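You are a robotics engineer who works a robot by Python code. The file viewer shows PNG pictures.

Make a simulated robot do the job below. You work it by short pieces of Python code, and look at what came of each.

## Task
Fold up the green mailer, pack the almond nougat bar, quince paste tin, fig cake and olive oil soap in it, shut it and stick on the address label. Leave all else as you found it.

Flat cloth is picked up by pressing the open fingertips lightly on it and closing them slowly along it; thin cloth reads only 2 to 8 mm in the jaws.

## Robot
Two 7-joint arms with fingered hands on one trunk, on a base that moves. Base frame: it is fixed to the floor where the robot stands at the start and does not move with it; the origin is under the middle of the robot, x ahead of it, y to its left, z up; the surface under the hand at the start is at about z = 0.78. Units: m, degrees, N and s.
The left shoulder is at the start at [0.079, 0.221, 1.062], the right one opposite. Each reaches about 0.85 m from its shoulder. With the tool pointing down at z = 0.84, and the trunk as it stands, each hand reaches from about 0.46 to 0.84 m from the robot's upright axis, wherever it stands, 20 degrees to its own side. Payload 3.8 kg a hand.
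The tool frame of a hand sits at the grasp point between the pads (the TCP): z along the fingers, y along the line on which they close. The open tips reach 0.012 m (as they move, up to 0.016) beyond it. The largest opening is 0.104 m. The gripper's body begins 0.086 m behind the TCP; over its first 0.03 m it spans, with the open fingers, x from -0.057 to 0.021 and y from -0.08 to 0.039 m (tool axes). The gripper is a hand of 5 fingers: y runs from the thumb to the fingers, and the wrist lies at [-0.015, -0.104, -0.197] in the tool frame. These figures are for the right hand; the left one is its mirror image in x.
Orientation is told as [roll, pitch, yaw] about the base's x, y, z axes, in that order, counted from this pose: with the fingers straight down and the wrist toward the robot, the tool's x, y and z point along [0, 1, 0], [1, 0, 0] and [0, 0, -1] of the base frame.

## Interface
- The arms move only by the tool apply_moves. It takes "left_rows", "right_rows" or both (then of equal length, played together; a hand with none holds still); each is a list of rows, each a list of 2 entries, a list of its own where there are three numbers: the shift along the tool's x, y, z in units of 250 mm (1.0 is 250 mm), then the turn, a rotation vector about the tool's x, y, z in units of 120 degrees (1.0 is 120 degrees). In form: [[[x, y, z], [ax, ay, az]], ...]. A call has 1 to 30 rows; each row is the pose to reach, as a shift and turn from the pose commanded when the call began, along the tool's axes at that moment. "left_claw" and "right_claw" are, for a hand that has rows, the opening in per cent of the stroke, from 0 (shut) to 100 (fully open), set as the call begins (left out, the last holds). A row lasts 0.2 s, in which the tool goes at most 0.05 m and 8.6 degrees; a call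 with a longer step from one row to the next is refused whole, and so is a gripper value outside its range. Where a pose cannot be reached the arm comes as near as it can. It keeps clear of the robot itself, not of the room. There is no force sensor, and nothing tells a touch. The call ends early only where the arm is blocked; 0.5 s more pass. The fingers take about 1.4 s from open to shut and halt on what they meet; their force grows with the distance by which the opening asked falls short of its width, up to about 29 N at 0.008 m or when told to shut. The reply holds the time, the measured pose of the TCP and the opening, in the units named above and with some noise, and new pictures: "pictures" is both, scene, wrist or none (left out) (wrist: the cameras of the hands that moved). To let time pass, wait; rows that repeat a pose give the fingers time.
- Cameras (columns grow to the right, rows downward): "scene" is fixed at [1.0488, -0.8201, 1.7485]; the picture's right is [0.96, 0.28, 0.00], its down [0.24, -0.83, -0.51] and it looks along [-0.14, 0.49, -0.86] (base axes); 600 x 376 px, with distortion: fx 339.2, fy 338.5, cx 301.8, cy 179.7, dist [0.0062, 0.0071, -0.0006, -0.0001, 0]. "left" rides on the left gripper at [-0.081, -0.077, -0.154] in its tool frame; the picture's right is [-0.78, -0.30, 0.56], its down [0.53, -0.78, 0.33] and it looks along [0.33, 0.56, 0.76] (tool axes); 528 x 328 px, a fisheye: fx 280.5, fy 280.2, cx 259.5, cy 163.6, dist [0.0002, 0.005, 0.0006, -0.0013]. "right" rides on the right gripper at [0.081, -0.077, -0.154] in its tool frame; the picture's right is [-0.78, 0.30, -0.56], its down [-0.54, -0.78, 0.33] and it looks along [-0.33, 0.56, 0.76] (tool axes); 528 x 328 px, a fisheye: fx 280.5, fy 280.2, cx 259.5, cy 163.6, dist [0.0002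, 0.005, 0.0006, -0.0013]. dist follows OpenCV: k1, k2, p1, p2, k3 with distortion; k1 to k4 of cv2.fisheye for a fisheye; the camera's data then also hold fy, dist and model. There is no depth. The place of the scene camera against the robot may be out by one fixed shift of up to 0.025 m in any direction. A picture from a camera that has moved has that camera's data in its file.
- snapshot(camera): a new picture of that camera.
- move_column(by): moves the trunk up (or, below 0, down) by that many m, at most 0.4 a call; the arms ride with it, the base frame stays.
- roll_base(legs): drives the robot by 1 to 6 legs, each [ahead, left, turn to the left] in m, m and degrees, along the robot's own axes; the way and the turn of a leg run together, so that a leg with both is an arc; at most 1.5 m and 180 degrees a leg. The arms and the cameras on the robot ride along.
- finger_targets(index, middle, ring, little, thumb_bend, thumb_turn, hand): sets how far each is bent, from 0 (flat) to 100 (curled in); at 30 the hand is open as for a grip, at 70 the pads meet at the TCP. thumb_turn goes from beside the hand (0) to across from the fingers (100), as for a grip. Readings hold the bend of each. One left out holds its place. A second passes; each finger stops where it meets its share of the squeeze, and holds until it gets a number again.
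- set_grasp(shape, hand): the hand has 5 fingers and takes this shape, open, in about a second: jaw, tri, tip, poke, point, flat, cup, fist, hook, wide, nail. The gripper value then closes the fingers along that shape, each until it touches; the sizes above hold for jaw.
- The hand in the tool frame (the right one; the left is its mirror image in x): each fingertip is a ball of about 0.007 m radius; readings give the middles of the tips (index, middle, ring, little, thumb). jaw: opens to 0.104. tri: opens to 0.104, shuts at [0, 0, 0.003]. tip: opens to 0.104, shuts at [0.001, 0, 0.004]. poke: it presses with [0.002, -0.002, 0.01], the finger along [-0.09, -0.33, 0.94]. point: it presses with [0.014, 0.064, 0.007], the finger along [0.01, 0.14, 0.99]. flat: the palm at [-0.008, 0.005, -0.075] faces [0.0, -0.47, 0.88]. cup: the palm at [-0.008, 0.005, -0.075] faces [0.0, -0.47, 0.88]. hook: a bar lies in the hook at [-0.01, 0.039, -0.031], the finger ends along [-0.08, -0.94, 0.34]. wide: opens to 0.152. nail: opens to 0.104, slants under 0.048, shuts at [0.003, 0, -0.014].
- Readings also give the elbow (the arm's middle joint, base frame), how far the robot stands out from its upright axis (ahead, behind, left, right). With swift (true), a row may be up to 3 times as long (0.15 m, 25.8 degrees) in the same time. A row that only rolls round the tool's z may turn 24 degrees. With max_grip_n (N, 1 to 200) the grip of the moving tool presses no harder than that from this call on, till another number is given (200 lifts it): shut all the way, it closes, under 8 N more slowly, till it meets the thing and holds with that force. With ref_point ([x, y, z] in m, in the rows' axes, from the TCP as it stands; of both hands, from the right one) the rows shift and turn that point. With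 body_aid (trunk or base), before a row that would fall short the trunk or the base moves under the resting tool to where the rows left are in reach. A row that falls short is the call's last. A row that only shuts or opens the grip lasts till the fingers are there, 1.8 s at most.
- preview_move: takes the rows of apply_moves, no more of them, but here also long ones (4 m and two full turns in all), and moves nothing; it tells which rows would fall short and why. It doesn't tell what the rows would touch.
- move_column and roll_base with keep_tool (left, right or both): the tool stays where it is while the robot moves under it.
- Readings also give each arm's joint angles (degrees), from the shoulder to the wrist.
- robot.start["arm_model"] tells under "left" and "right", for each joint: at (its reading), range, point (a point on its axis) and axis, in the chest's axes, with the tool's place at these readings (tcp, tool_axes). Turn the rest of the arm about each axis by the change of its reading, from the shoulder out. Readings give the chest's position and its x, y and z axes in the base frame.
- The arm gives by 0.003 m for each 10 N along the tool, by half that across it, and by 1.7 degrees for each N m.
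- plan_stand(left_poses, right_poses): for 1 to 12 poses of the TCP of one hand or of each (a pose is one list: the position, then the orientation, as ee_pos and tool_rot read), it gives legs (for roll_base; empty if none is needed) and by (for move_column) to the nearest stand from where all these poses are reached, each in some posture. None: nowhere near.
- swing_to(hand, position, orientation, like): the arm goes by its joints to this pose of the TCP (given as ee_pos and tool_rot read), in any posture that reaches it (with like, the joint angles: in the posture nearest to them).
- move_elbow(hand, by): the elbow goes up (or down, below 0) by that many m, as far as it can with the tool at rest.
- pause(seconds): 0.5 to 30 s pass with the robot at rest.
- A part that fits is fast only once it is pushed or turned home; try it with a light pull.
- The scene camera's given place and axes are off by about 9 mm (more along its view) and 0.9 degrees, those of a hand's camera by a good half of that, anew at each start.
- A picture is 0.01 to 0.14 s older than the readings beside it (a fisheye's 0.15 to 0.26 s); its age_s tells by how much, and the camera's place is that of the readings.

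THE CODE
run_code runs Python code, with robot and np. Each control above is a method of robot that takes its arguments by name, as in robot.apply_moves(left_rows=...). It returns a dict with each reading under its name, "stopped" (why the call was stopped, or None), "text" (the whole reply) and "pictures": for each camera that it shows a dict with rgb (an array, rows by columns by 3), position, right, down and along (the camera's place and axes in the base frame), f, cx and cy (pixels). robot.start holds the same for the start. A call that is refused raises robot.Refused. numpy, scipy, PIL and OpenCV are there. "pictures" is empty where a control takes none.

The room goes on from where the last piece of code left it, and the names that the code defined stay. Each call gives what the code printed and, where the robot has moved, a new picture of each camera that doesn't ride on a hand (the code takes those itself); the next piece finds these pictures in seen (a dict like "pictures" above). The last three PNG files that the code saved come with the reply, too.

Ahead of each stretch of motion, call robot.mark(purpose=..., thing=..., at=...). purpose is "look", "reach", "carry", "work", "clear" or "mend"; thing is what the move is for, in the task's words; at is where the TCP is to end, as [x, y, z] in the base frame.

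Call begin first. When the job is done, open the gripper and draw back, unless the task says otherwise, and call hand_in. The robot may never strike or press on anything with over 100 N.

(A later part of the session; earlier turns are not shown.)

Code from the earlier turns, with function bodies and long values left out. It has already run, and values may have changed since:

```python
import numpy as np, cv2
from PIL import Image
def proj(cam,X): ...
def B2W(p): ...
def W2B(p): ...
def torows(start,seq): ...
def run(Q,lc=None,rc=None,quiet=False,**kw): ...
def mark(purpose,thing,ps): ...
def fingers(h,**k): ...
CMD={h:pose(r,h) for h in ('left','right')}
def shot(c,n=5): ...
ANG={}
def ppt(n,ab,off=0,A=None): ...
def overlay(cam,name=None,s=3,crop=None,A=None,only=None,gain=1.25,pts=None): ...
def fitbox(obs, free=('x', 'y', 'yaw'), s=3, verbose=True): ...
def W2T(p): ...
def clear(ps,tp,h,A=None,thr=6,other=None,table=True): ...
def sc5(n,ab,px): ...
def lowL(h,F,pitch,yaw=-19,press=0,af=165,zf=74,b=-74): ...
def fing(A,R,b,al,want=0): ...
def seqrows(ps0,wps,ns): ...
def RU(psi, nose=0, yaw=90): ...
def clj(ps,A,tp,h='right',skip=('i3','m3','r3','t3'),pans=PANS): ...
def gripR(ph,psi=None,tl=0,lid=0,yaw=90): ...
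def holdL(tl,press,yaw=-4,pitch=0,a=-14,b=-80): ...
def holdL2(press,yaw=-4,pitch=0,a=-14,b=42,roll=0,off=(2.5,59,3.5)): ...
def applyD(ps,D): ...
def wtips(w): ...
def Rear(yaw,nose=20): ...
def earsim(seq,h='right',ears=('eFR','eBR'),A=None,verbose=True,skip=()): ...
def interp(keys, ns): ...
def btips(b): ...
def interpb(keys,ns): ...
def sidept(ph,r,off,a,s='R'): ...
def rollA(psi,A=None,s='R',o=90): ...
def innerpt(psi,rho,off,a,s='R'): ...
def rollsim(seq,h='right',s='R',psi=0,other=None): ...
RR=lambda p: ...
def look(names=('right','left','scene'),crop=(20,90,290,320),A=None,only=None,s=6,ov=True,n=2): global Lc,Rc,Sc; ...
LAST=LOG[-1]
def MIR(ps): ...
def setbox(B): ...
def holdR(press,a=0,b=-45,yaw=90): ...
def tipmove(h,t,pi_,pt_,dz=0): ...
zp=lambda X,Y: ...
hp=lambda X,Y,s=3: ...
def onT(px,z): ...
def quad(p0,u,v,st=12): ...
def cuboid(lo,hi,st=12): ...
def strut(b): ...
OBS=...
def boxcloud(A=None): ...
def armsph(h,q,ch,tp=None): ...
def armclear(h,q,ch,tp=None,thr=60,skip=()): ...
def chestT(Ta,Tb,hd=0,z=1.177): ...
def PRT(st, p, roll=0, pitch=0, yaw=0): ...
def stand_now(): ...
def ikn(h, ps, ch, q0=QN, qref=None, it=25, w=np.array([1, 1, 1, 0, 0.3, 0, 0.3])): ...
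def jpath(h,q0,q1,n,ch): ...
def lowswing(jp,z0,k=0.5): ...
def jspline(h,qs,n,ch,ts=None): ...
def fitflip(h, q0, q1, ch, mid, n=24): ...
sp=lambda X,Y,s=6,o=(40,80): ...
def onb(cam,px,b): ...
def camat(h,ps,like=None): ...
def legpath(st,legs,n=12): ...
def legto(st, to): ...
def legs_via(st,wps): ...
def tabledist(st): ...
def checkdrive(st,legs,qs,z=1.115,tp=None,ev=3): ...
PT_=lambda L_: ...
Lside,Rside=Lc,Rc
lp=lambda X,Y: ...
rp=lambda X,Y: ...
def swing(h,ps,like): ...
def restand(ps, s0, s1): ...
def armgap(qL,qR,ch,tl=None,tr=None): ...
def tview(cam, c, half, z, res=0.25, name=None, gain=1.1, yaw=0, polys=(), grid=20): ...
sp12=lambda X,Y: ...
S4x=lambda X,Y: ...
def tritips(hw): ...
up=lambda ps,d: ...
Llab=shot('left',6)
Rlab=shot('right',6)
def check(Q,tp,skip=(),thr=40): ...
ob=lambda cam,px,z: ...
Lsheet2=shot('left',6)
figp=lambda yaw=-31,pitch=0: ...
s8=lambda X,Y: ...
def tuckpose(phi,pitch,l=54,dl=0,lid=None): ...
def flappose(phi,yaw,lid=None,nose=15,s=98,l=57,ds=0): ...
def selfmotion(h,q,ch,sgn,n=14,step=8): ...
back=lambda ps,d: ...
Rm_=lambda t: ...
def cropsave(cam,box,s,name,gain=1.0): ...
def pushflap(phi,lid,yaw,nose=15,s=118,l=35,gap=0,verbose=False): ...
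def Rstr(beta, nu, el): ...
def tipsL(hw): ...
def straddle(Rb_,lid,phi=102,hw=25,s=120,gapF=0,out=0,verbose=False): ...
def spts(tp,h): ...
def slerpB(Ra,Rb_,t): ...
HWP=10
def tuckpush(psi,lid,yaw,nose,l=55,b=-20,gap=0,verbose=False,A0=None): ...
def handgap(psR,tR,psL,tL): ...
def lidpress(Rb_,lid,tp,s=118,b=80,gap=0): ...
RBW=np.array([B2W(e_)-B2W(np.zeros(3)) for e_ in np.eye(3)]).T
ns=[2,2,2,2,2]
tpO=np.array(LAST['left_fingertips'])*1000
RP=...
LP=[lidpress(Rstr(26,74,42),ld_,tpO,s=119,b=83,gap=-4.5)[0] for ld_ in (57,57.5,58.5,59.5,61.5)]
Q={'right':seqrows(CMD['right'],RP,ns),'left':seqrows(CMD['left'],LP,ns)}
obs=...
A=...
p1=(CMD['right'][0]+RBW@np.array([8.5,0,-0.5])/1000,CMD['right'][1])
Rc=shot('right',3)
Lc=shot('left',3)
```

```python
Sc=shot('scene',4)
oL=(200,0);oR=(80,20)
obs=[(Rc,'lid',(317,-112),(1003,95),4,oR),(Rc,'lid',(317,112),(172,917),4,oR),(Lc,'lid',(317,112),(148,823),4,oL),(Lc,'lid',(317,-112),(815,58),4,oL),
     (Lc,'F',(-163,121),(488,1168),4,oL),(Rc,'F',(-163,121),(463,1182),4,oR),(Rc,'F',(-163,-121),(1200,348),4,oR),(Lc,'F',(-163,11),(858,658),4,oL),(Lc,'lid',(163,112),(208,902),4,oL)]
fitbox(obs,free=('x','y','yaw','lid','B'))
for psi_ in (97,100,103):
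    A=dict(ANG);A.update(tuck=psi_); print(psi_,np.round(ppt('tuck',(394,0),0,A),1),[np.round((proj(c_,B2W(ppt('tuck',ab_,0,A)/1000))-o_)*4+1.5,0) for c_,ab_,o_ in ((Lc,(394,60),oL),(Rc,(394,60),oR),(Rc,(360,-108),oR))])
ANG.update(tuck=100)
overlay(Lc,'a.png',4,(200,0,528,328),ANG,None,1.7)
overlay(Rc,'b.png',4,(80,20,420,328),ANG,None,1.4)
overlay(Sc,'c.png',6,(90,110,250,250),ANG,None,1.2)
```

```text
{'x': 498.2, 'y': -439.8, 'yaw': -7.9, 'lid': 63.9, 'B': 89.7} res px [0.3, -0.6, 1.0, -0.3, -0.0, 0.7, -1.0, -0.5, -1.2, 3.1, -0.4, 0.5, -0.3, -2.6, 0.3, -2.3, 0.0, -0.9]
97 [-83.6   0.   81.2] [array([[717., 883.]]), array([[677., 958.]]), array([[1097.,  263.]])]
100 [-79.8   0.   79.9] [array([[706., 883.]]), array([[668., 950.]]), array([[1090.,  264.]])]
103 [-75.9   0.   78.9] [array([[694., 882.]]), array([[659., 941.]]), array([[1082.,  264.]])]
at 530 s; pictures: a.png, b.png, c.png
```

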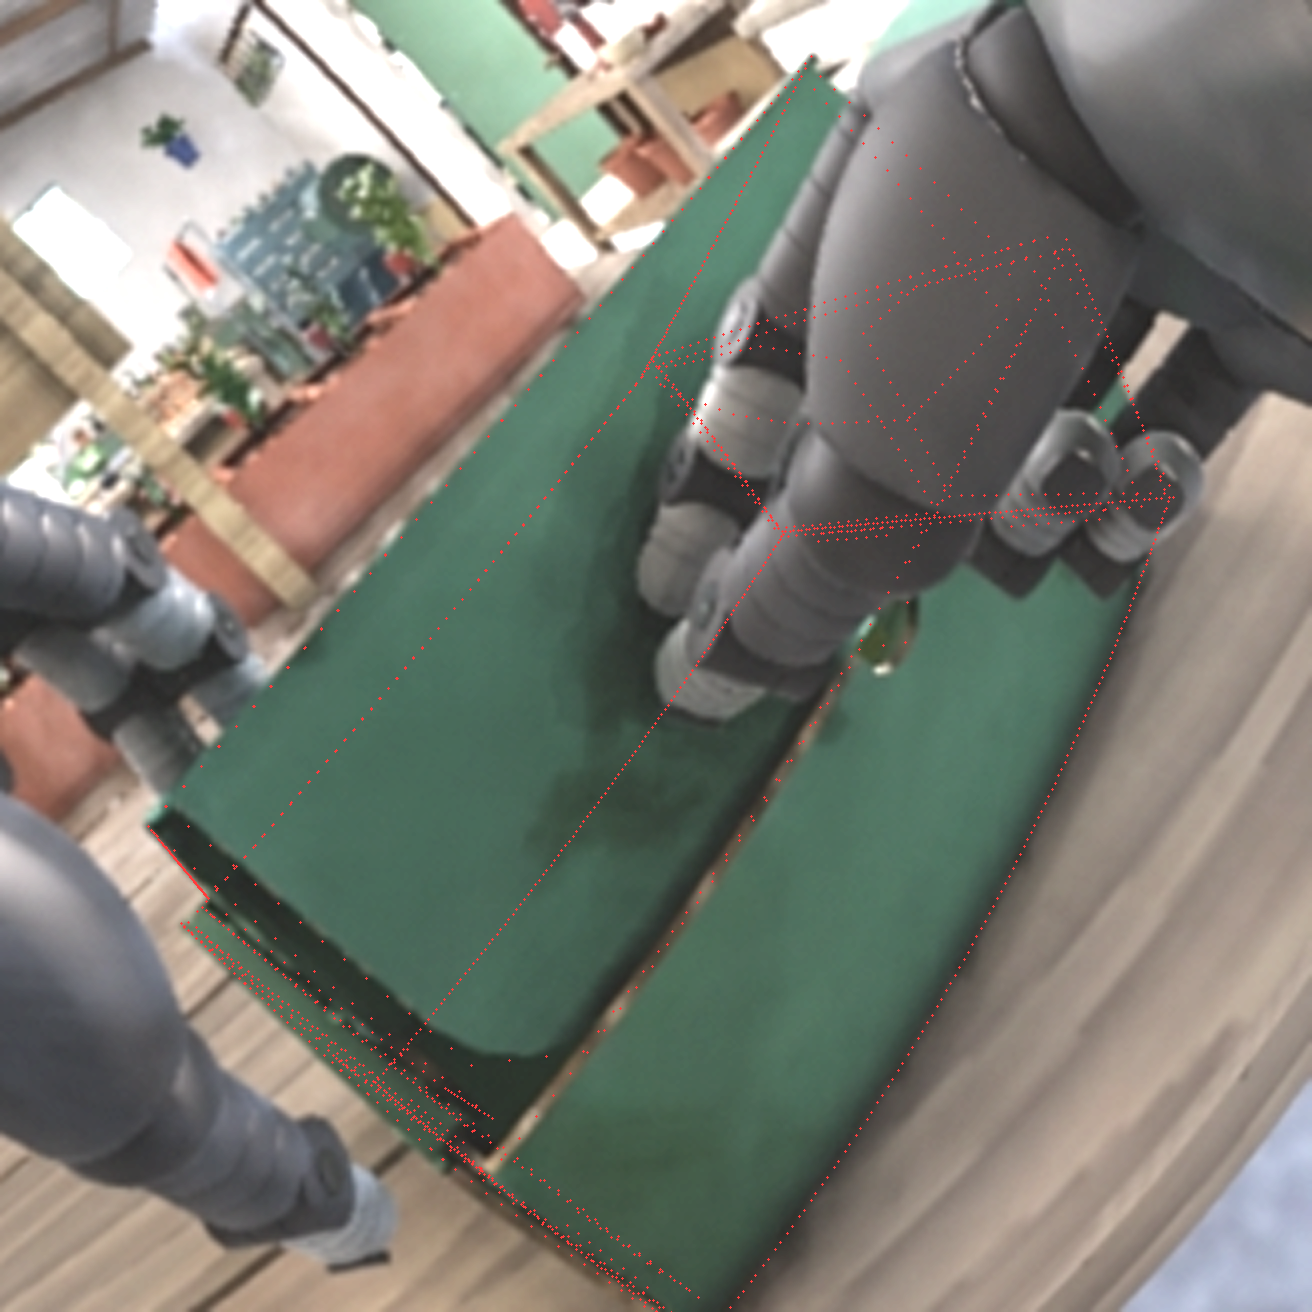

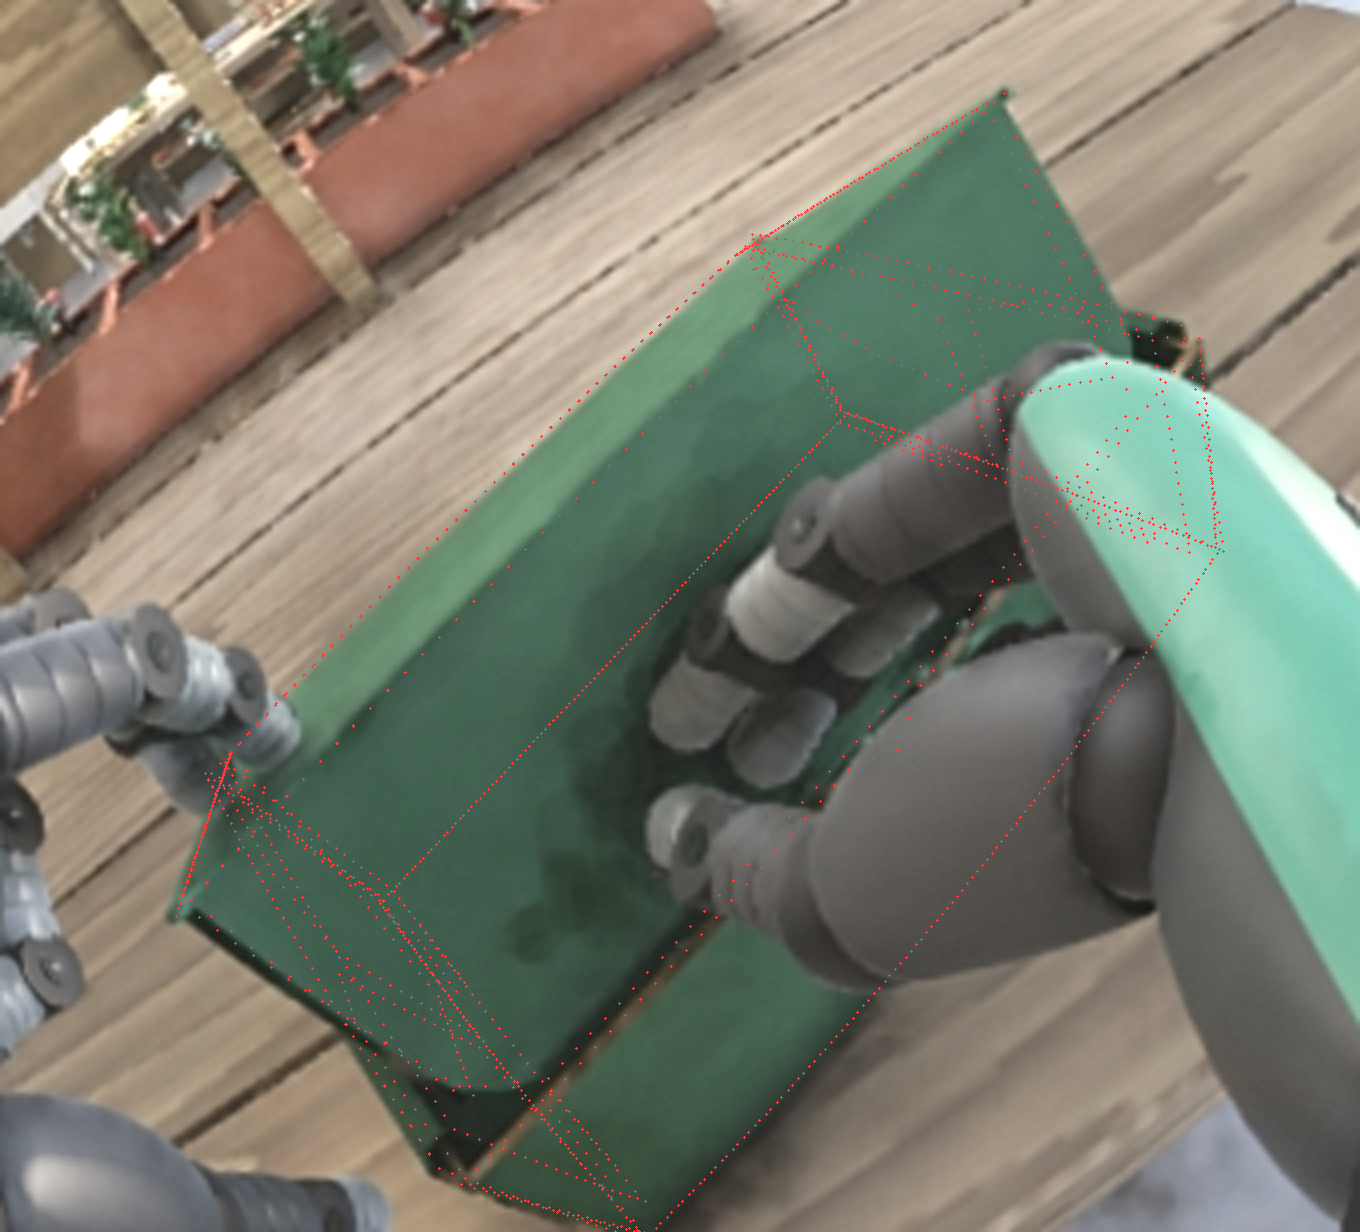

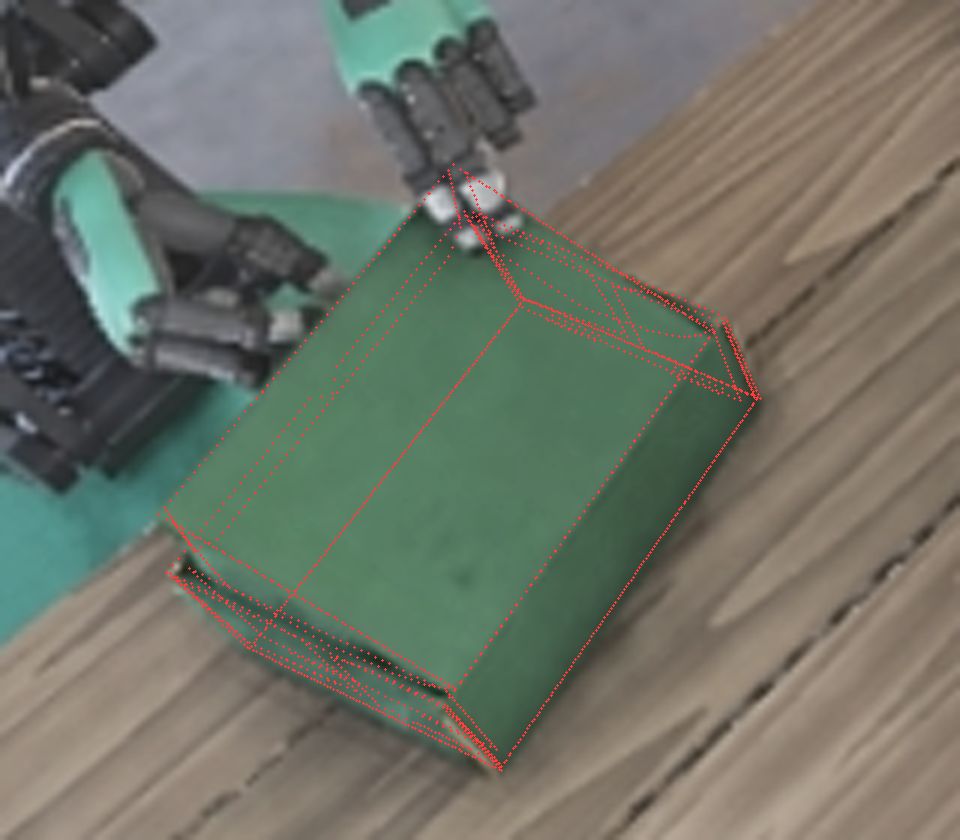

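```python
RBW=np.array([B2W(e_)-B2W(np.zeros(3)) for e_ in np.eye(3)]).T
Rl_=RBW.T@CMD['left'][1]
print(np.round(W2B(CMD['left'][0])*1000,1),np.round(W2B(CMD['right'][0])*1000,1))
tl=np.array(LAST['left_fingertips'])*1000; print(np.round(tl,1))
p_,_=lidpress(Rl_,ANG['lid'],tpO,s=125,b=85,gap=-4.5); print(np.round(W2B(p_[0])*1000,1))
LP=[];RP=[]
pr0=CMD['right']
for ld_,be_,nu_,d_ in ((66,24,75,(0.5,0,-2)),(69,25,76,(0,0,-5)),(72,26,77,(-4,0,-7)),(75,28,78,(-16,-2,-5))):
    p_,A_=lidpress(Rstr(be_,nu_,42),ld_,tpO,s=125,b=85,gap=-4.5); A_.update(tuck=98)
    pr_=(pr0[0]+RBW@np.array(d_)/1000,pr0[1])
    print(ld_,np.round(W2B(p_[0])*1000,1),clear(p_,tpO,'left',A_,thr=8),clear(pr_,tritips(HWP),'right',A_,thr=6),handgap(pr_,tritips(HWP),p_,tpO))
    LP.append(p_);RP.append(pr_)
```

```text
[-45.  104.2 131.9] [-85.8  29.  115.8]
[[ -9.5  30.9   3.7]
 [  8.9  26.7   4.3]
 [ 24.7  -6.9 -54. ]
 [ 37.3  -8.8 -62.2]
 [  6.1 -60.9   1.2]]
[-46.2 106.4 130.9]
66 [-50.  104.8 126.4] {'t3-F': 5, 'i3-lid': -4, 'm3-lid': -2, 't3-eFL': 6, 'm3-dL': 5, 't3-oL': 4, 't3-sL': 7} {'m2-tuck': -5, 'i2-tuck': -3, 'i3-tuck': -4, 't3-tuck': 6, 'm3-tuck': -5} (19, np.str_('wrist'), np.str_('cam'))
69 [-52.6 105.2 120.8] {'t3-F': 5, 'i3-lid': -4, 'm3-lid': -2, 't3-eFL': 6, 'm3-dL': 5, 't3-oL': 6} {'i2-tuck': -3, 'i3-tuck': -4, 'm2-tuck': -5, 'm3-tuck': -5} (17, np.str_('wrist'), np.str_('cam'))
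72 [-54.9 105.5 115. ] {'t3-F': 7, 'i3-lid': -4, 'm3-lid': -2, 't3-eFL': 8, 'm3-dL': 5} {'m3-F': 6, 'i2-tuck': 0, 'i3-tuck': -1, 'm2-tuck': 0, 'm3-tuck': 0} (16, np.str_('wrist'), np.str_('cam'))
75 [-56.5 106.2 109.4] {'i3-lid': -4, 'm3-lid': -1, 'm3-dL': 5} {} (21, np.str_('wrist'), np.str_('cam'))
at 530 s; pictures: none, as the robot has not moved
```

```python
LP=[];RP=[]
ok=True
for ld_,be_,nu_,d_ in ((66,26,74,(0.5,0,-2)),(69,28,74,(0,0,-5)),(72,30,75,(-4,-2,-7)),(75,32,76,(-16,-12,-5))):
    p_,A_=lidpress(Rstr(be_,nu_,42),ld_,tpO,s=124,b=85,gap=-4.5); A_.update(tuck=98)
    pr_=(pr0[0]+RBW@np.array(d_)/1000,pr0[1])
    hg=handgap(pr_,tritips(HWP),p_,tpO)
    print(ld_,np.round(W2B(p_[0])*1000,1),clear(p_,tpO,'left',A_,thr=8),hg)
    ok&=hg[0]>14
    LP.append(p_);RP.append(pr_)
ns=[2,2,2,2]
Q={'right':seqrows(CMD['right'],RP,ns),'left':seqrows(CMD['left'],LP,ns)}
pv=robot.preview_move(left_rows=torows(CMD['left'],Q['left']),right_rows=torows(CMD['right'],Q['right'])); print(pv['text'][:100])
if ok and pv['text'].startswith('every'):
    mark('work','lid of the green mailer',LP[-1])
    r=run(Q)
    A=dict(ANG); A.update(lid=75,tuck=94)
    look(('right','left','scene'),crop=(90,110,250,250),A=A,s=6)
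```

```text
66 [-48.5 105.6 126.3] {'t3-F': 7, 'i3-lid': -4, 'm3-lid': -2, 'm3-dL': 5, 't3-oL': 6, 't3-sL': 7} (27, np.str_('wrist'), np.str_('cam'))
69 [-50.6 106.3 120.9] {'i3-lid': -5, 'm3-lid': -1, 'm3-dL': 5} (29, np.str_('wrist'), np.str_('cam'))
72 [-52.6 107.  115.5] {'i3-lid': -5, 'm3-lid': -1, 'm3-dL': 5} (32, np.str_('wrist'), np.str_('cam'))
75 [-54.2 107.7 110. ] {'i3-lid': -5, 'm3-lid': -1, 'm3-dL': 6} (45, np.str_('wrist'), np.str_('cam'))
every row is in reach
left fingertips at the last pose, as now bent (base frame): [[0.473, -0.352, 0
MSG ["left joints allow a turn about the tool's z of: [40.0, -140.0]", "right joints allow a turn about the tool's z of: [80.0, -200.0]"]
right tcp [-102.2   18.   108.5] err [-0.4  1.  -2.3] [-0.1  0.   0. ] w 0.0062 bend [66.0, 67.0, 95.0, 96.0, 68.0, 100.0] q [29.8, 17.5, -43.2, 117.2, -26.6, -75.3, 124.6]
   tips [[-90.7, 11.8, 114.0], [-98.3, 8.4, 98.5], [-159.9, -4.5, 112.9], [-170.4, -8.8, 106.8], [-105.2, 29.1, 106.7]]
left tcp [-54.  107.5 108.9] err [ 0.2 -0.2 -1.1] [ 0.3 -0.5  0.3] w 0.0783 bend [51.0, 55.0, 95.0, 96.0, 33.0, 100.0] q [61.6, 46.0, -64.9, 111.8, 7.5, -41.0, 50.1]
   tips [[-37.7, 82.4, 122.2], [-30.1, 99.6, 122.4], [-75.4, 142.1, 152.8], [-74.4, 155.1, 160.4], [-88.3, 144.3, 74.4]]
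at 532 s; pictures: scene, a.png, b.png, c.png
```

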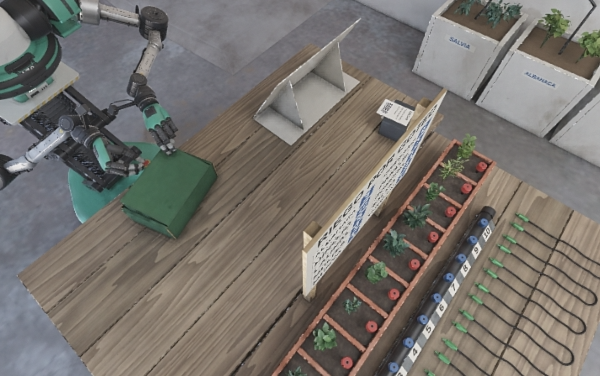

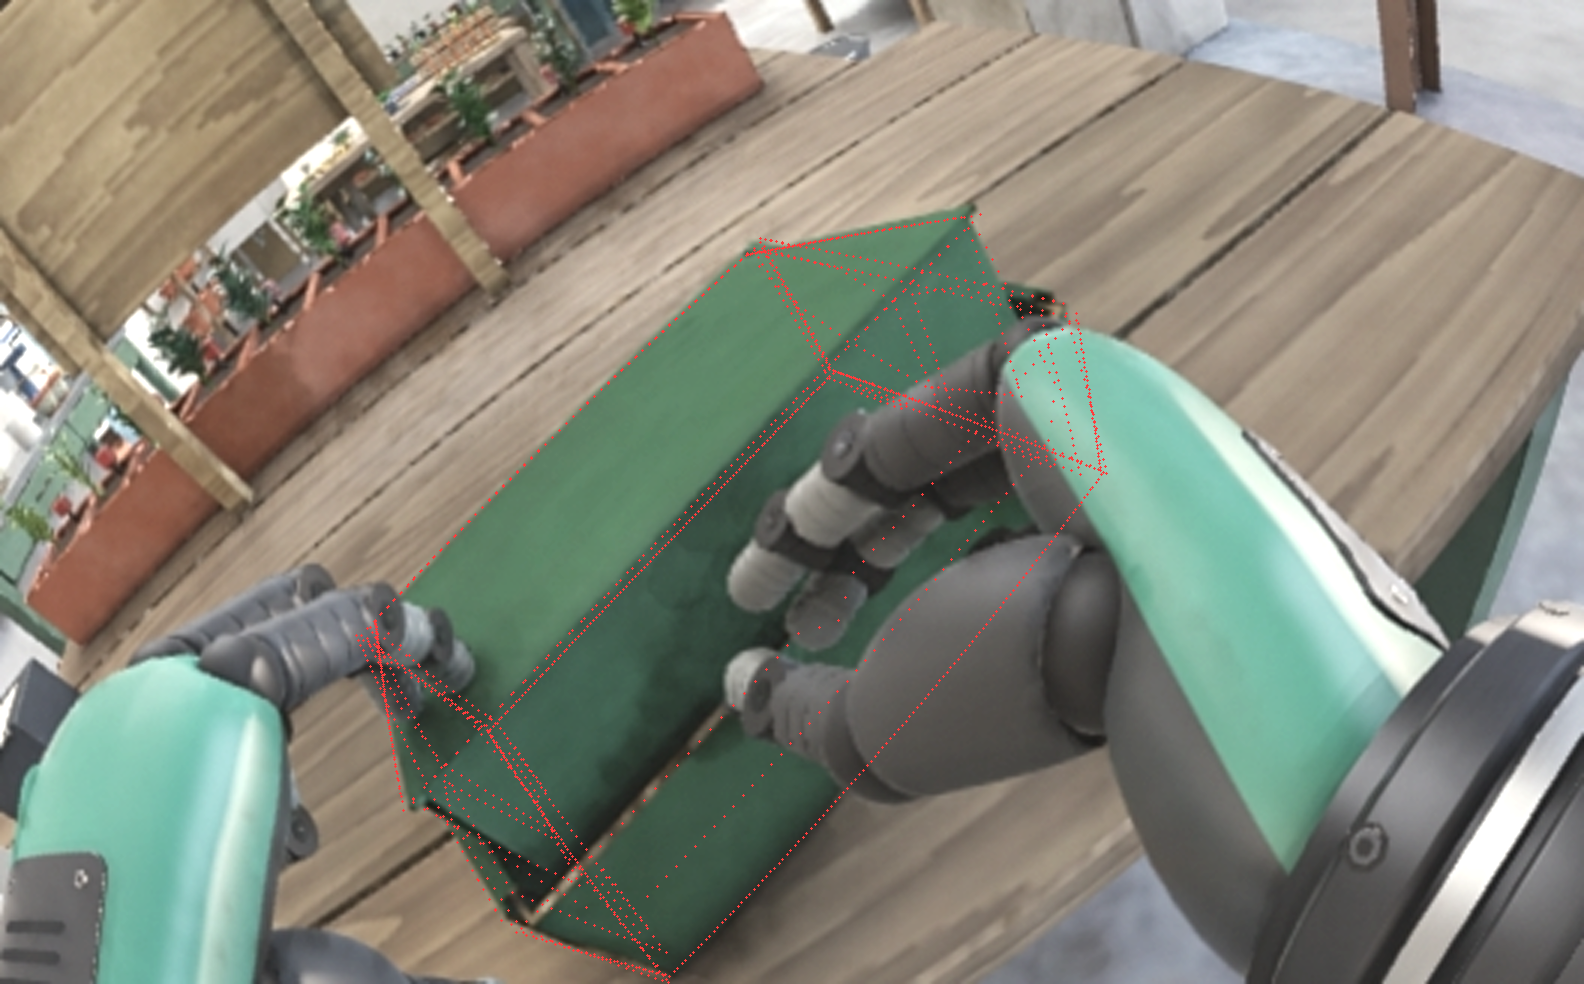

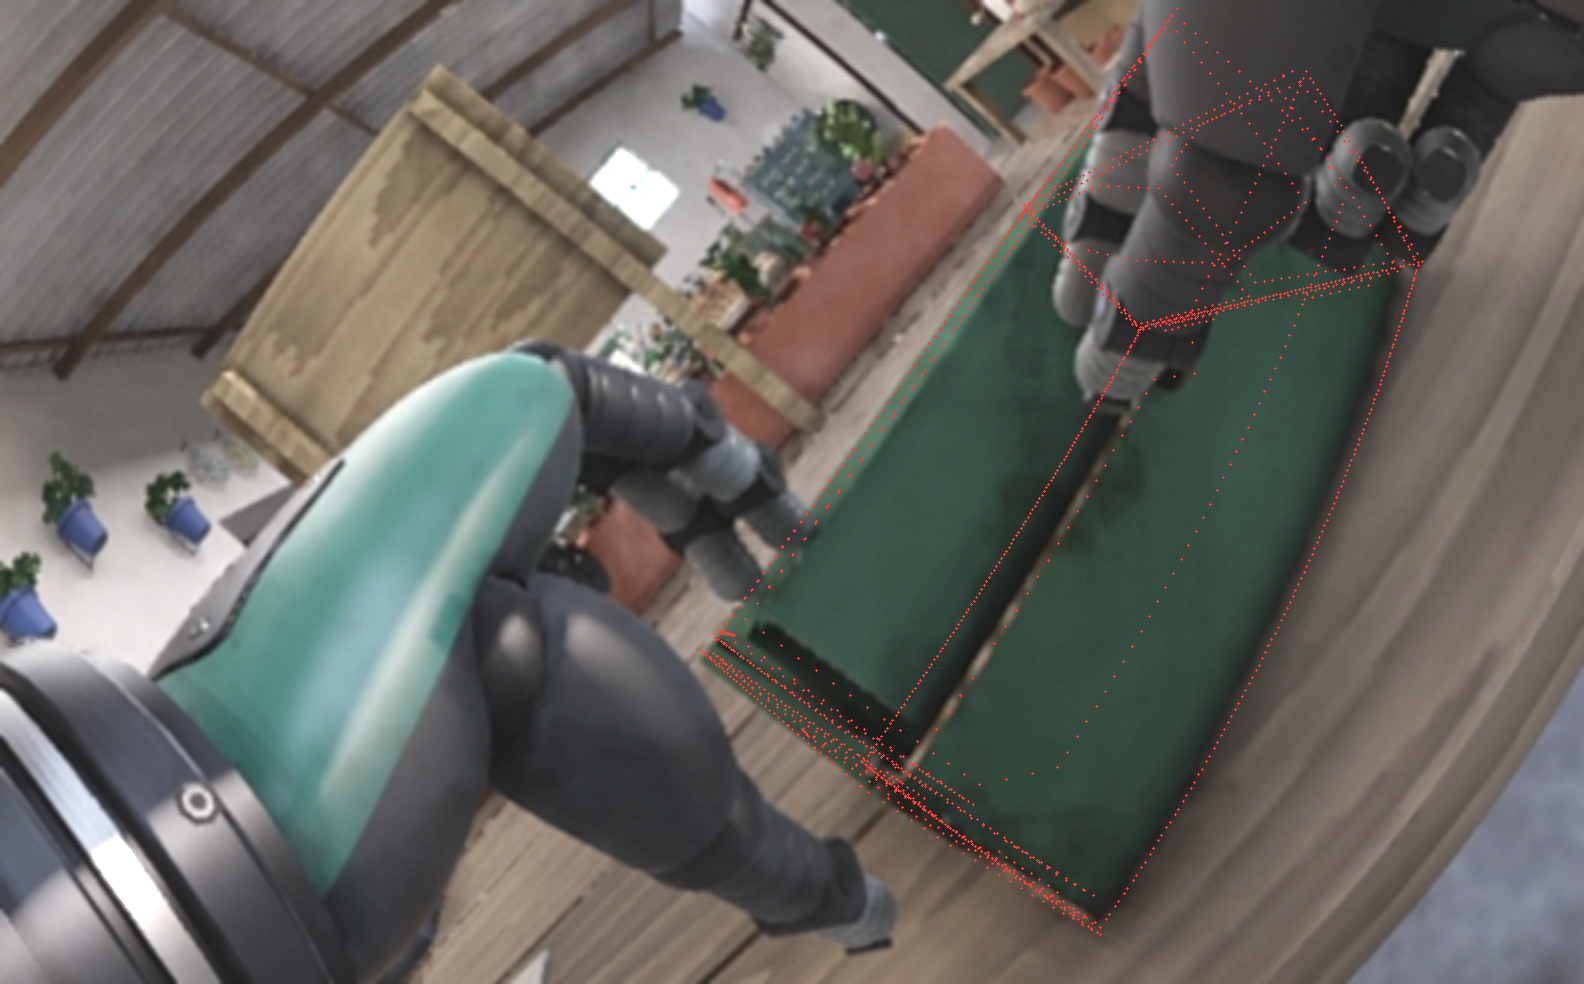

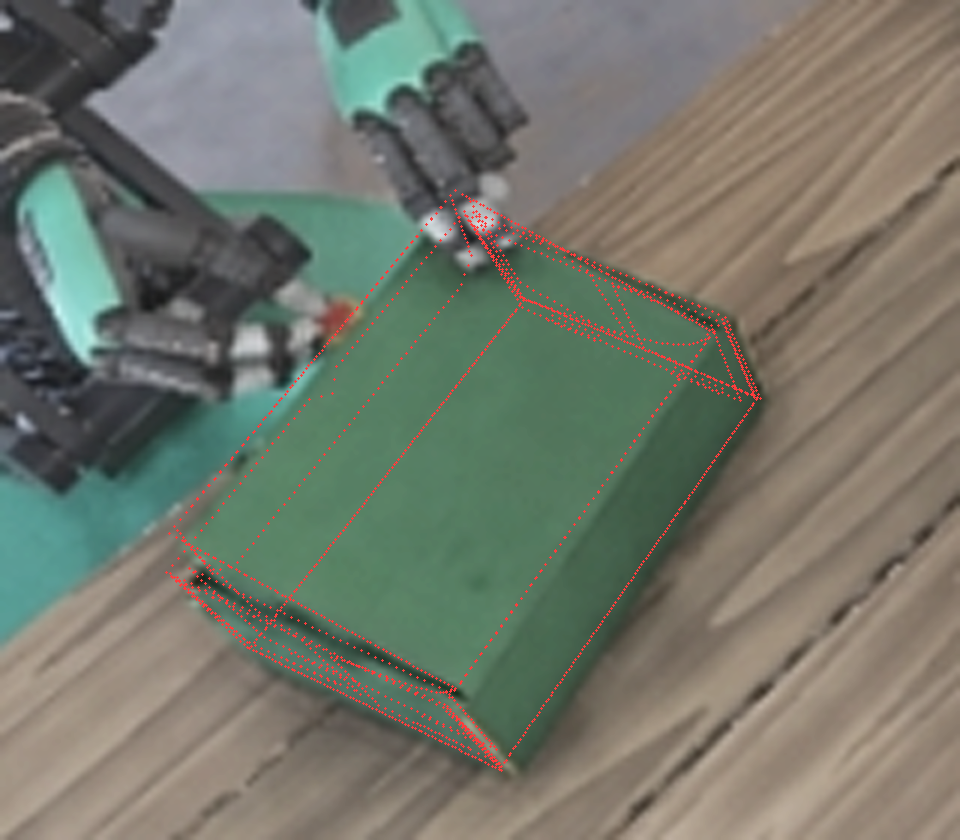

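```python
tl=np.array(LAST['left_fingertips'])*1000; tl[:,0]*=-1; print(np.round(tl,1))
LP=[];RP=[]
pr0=CMD['right']
for ld_,be_,nu_,d_ in ((80,33,77,(-10,-25,6)),(85,34,78,(-16,-55,16)),(89,35,79,(-18,-80,24)),(92,35,79,(-18,-90,26))):
    p_,A_=lidpress(Rstr(be_,nu_,42),ld_,tl,s=124,b=83,gap=-5); A_.update(tuck=88)
    pr_=(pr0[0]+RBW@np.array(d_)/1000,pr0[1])
    print(ld_,np.round(W2B(p_[0])*1000,1),clear(p_,tl,'left',A_,thr=8),clear(pr_,tritips(HWP),'right',A_,thr=8))
    LP.append(p_);RP.append(pr_)
ns=[2,2,2,2]
Q={'right':seqrows(CMD['right'],RP,ns),'left':seqrows(CMD['left'],LP,ns)}
pv=robot.preview_move(left_rows=torows(CMD['left'],Q['left']),right_rows=torows(CMD['right'],Q['right'])); print(pv['text'][:100])
if pv['text'].startswith('every'):
    mark('work','lid of the green mailer',LP[-1])
    r=run(Q)
    A=dict(ANG); A.update(lid=90.3,tuck=86)
    look(('right','left','scene'),crop=(90,110,250,250),A=A,s=6)
```

```text
[[  9.5  30.9   3.7]
 [ -8.9  26.7   4.3]
 [-24.7  -6.9 -54. ]
 [-37.3  -8.8 -62.2]
 [ -6.1 -60.9   1.2]]
80 [-57.7 108.3  98.3] {'i3-lid': -5, 'm3-lid': -3, 'm3-dL': 5} {}
85 [-59.2 108.6  88. ] {'i3-lid': -5, 'm3-lid': -3, 'm3-dL': 4} {}
89 [-59.8 108.9  79.8] {'i3-lid': -5, 'm3-lid': -3, 'm3-dL': 4, 'm3-sL': 8, 'm3-iL': 8} {}
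92 [-59.9 108.9  73.3] {'i3-lid': -5, 'm3-lid': -4, 'm3-dL': 4, 'm3-sL': 6, 'm3-iL': 6} {}
every row is in reach
left fingertips at the last pose, as now bent (base frame): [[0.467, -0.35, 0.
MSG ["left joints allow a turn about the tool's z of: [40.0, -160.0]", "right joints allow a turn about the tool's z of: [90.0, -340.0]"]
right tcp [-121.   -72.4  136.3] err [-1.2  0.6 -0.5] [-0.1 -0.   0.1] w 0.0056 bend [67.0, 67.0, 95.0, 96.0, 68.0, 100.0] q [24.8, 31.2, -31.1, 127.9, -13.5, -72.7, 121.2]
   tips [[-110.0, -78.0, 143.4], [-117.0, -82.1, 126.8], [-178.6, -95.0, 141.1], [-189.1, -99.3, 134.9], [-123.9, -61.4, 134.9]]
left tcp [-60.9 110.4  76.1] err [-1.   1.4  2.8] [-0.1 -0.6  0.1] w 0.0779 bend [51.0, 55.0, 95.0, 96.0, 33.0, 100.0] q [57.9, 45.3, -65.9, 110.6, 1.0, -39.9, 49.6]
   tips [[-44.8, 84.0, 88.6], [-37.0, 101.2, 90.2], [-82.8, 142.2, 121.8], [-81.9, 154.8, 130.3], [-93.3, 149.5, 43.4]]
at 534 s; pictures: scene, a.png, b.png, c.png
```

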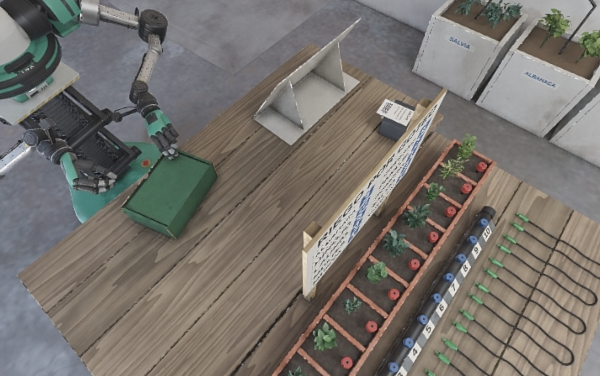

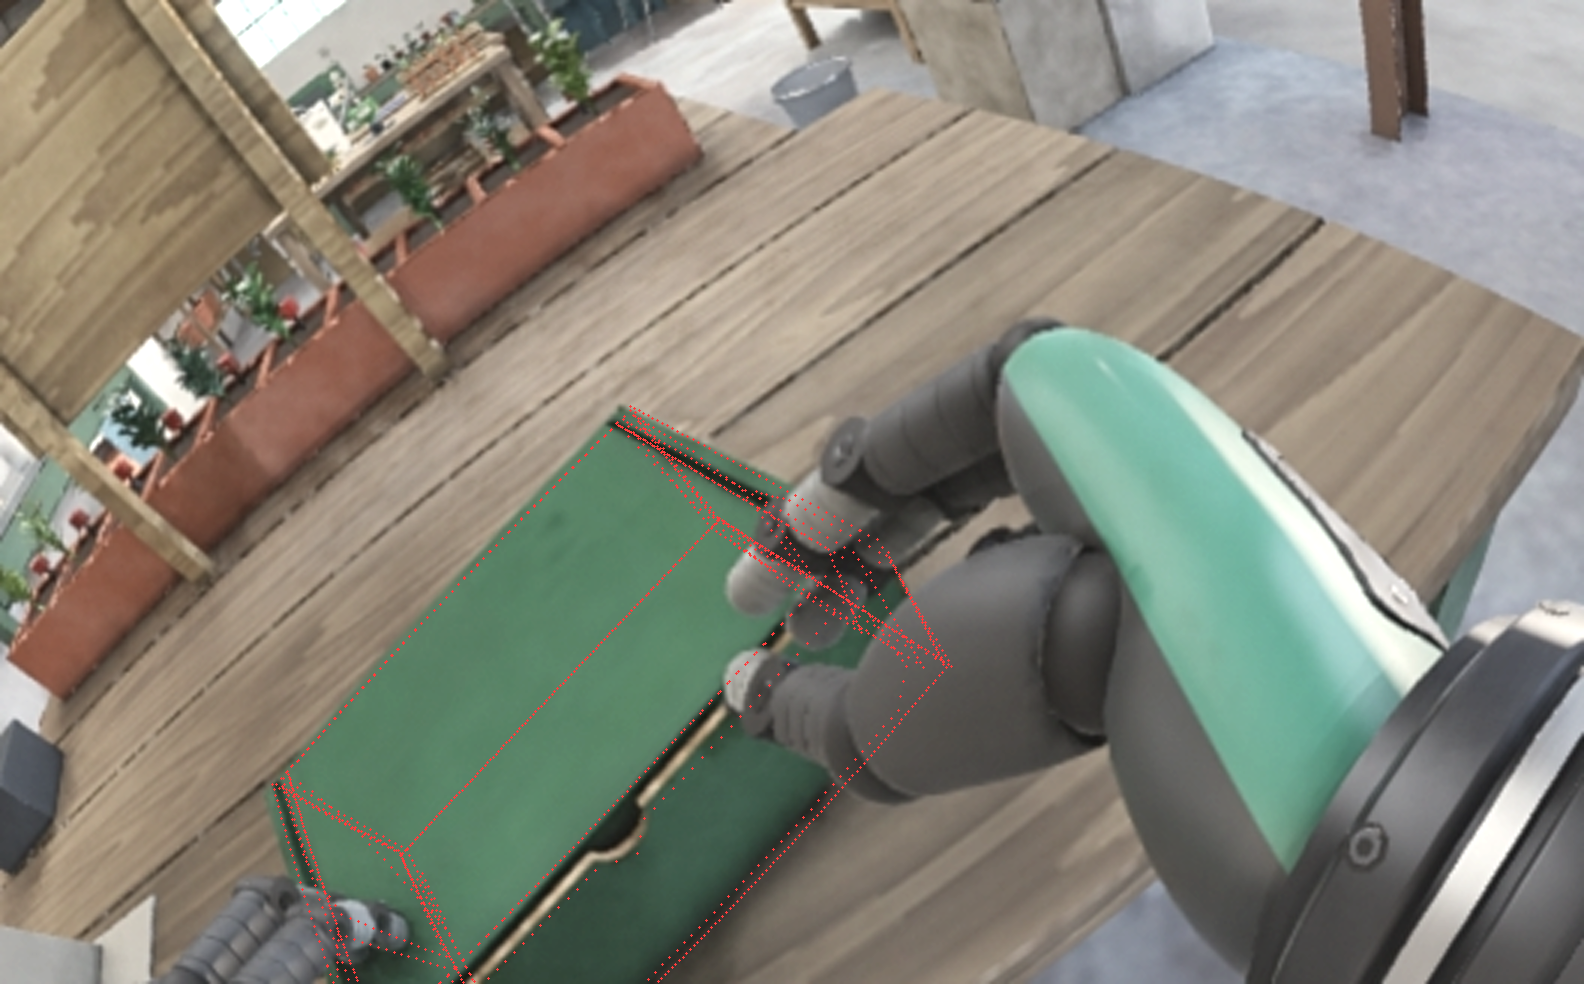

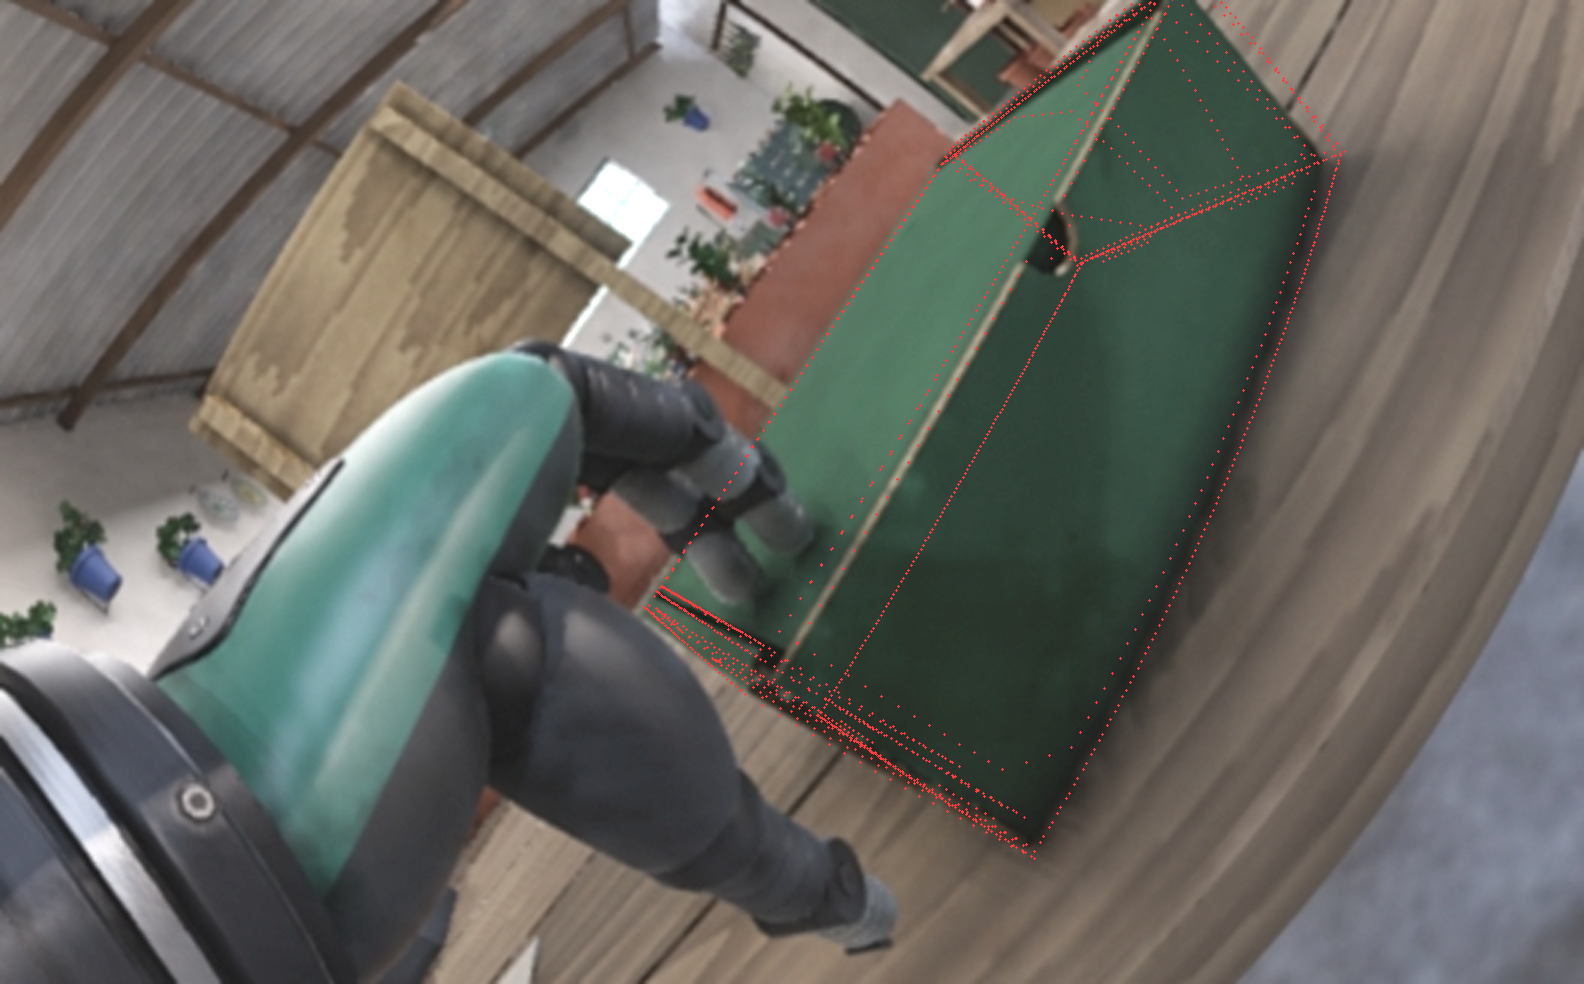

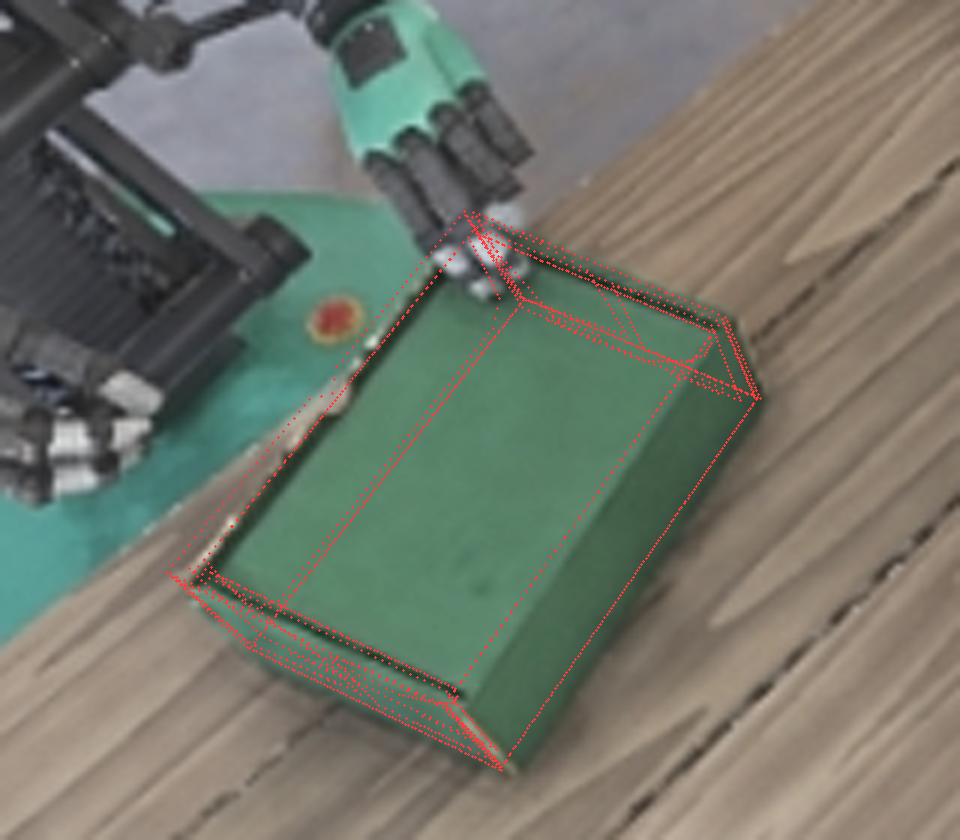

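```python
ANG.update(lid=91,tuck=86)
print({k_:(np.round(W2T(v_.min(0)) if False else v_.min(0)),np.round(v_.max(0)),len(v_)) for k_,v_ in OBS.items()})
def big(cam,name,s=3,gain=1.0):
    im=np.clip(np.asarray(cam['rgb'],float)*gain,0,255).astype(np.uint8)
    Image.fromarray(cv2.resize(im,None,fx=s,fy=s,interpolation=cv2.INTER_CUBIC)).save(name)
big(Llab,'a.png');big(Rlab,'b.png');big(Lsheet2,'c.png')
for c_ in (Llab,Rlab,Lside,Rside,Lsheet2): print(np.round(W2T(np.array(c_['position']))))
```

```text
{'stand': (array([-101.,  474.,    0.]), array([ 80., 893., 266.]), 1212), 'sign': (array([465.,  55.,   0.]), array([505., 460., 560.]), 1574), 'disp': (array([245., 722.,   0.]), array([395., 850.,  76.]), 584), 'plants': (array([ 532., -300.,    0.]), array([675., 792., 192.]), 2540)}
[584. 886. 479.]
[376. 892. 474.]
[ 579. 1105.  445.]
[ 265. 1135.  444.]
[-246.  487.  170.]
at 534 s; pictures: a.png, b.png, c.png
```

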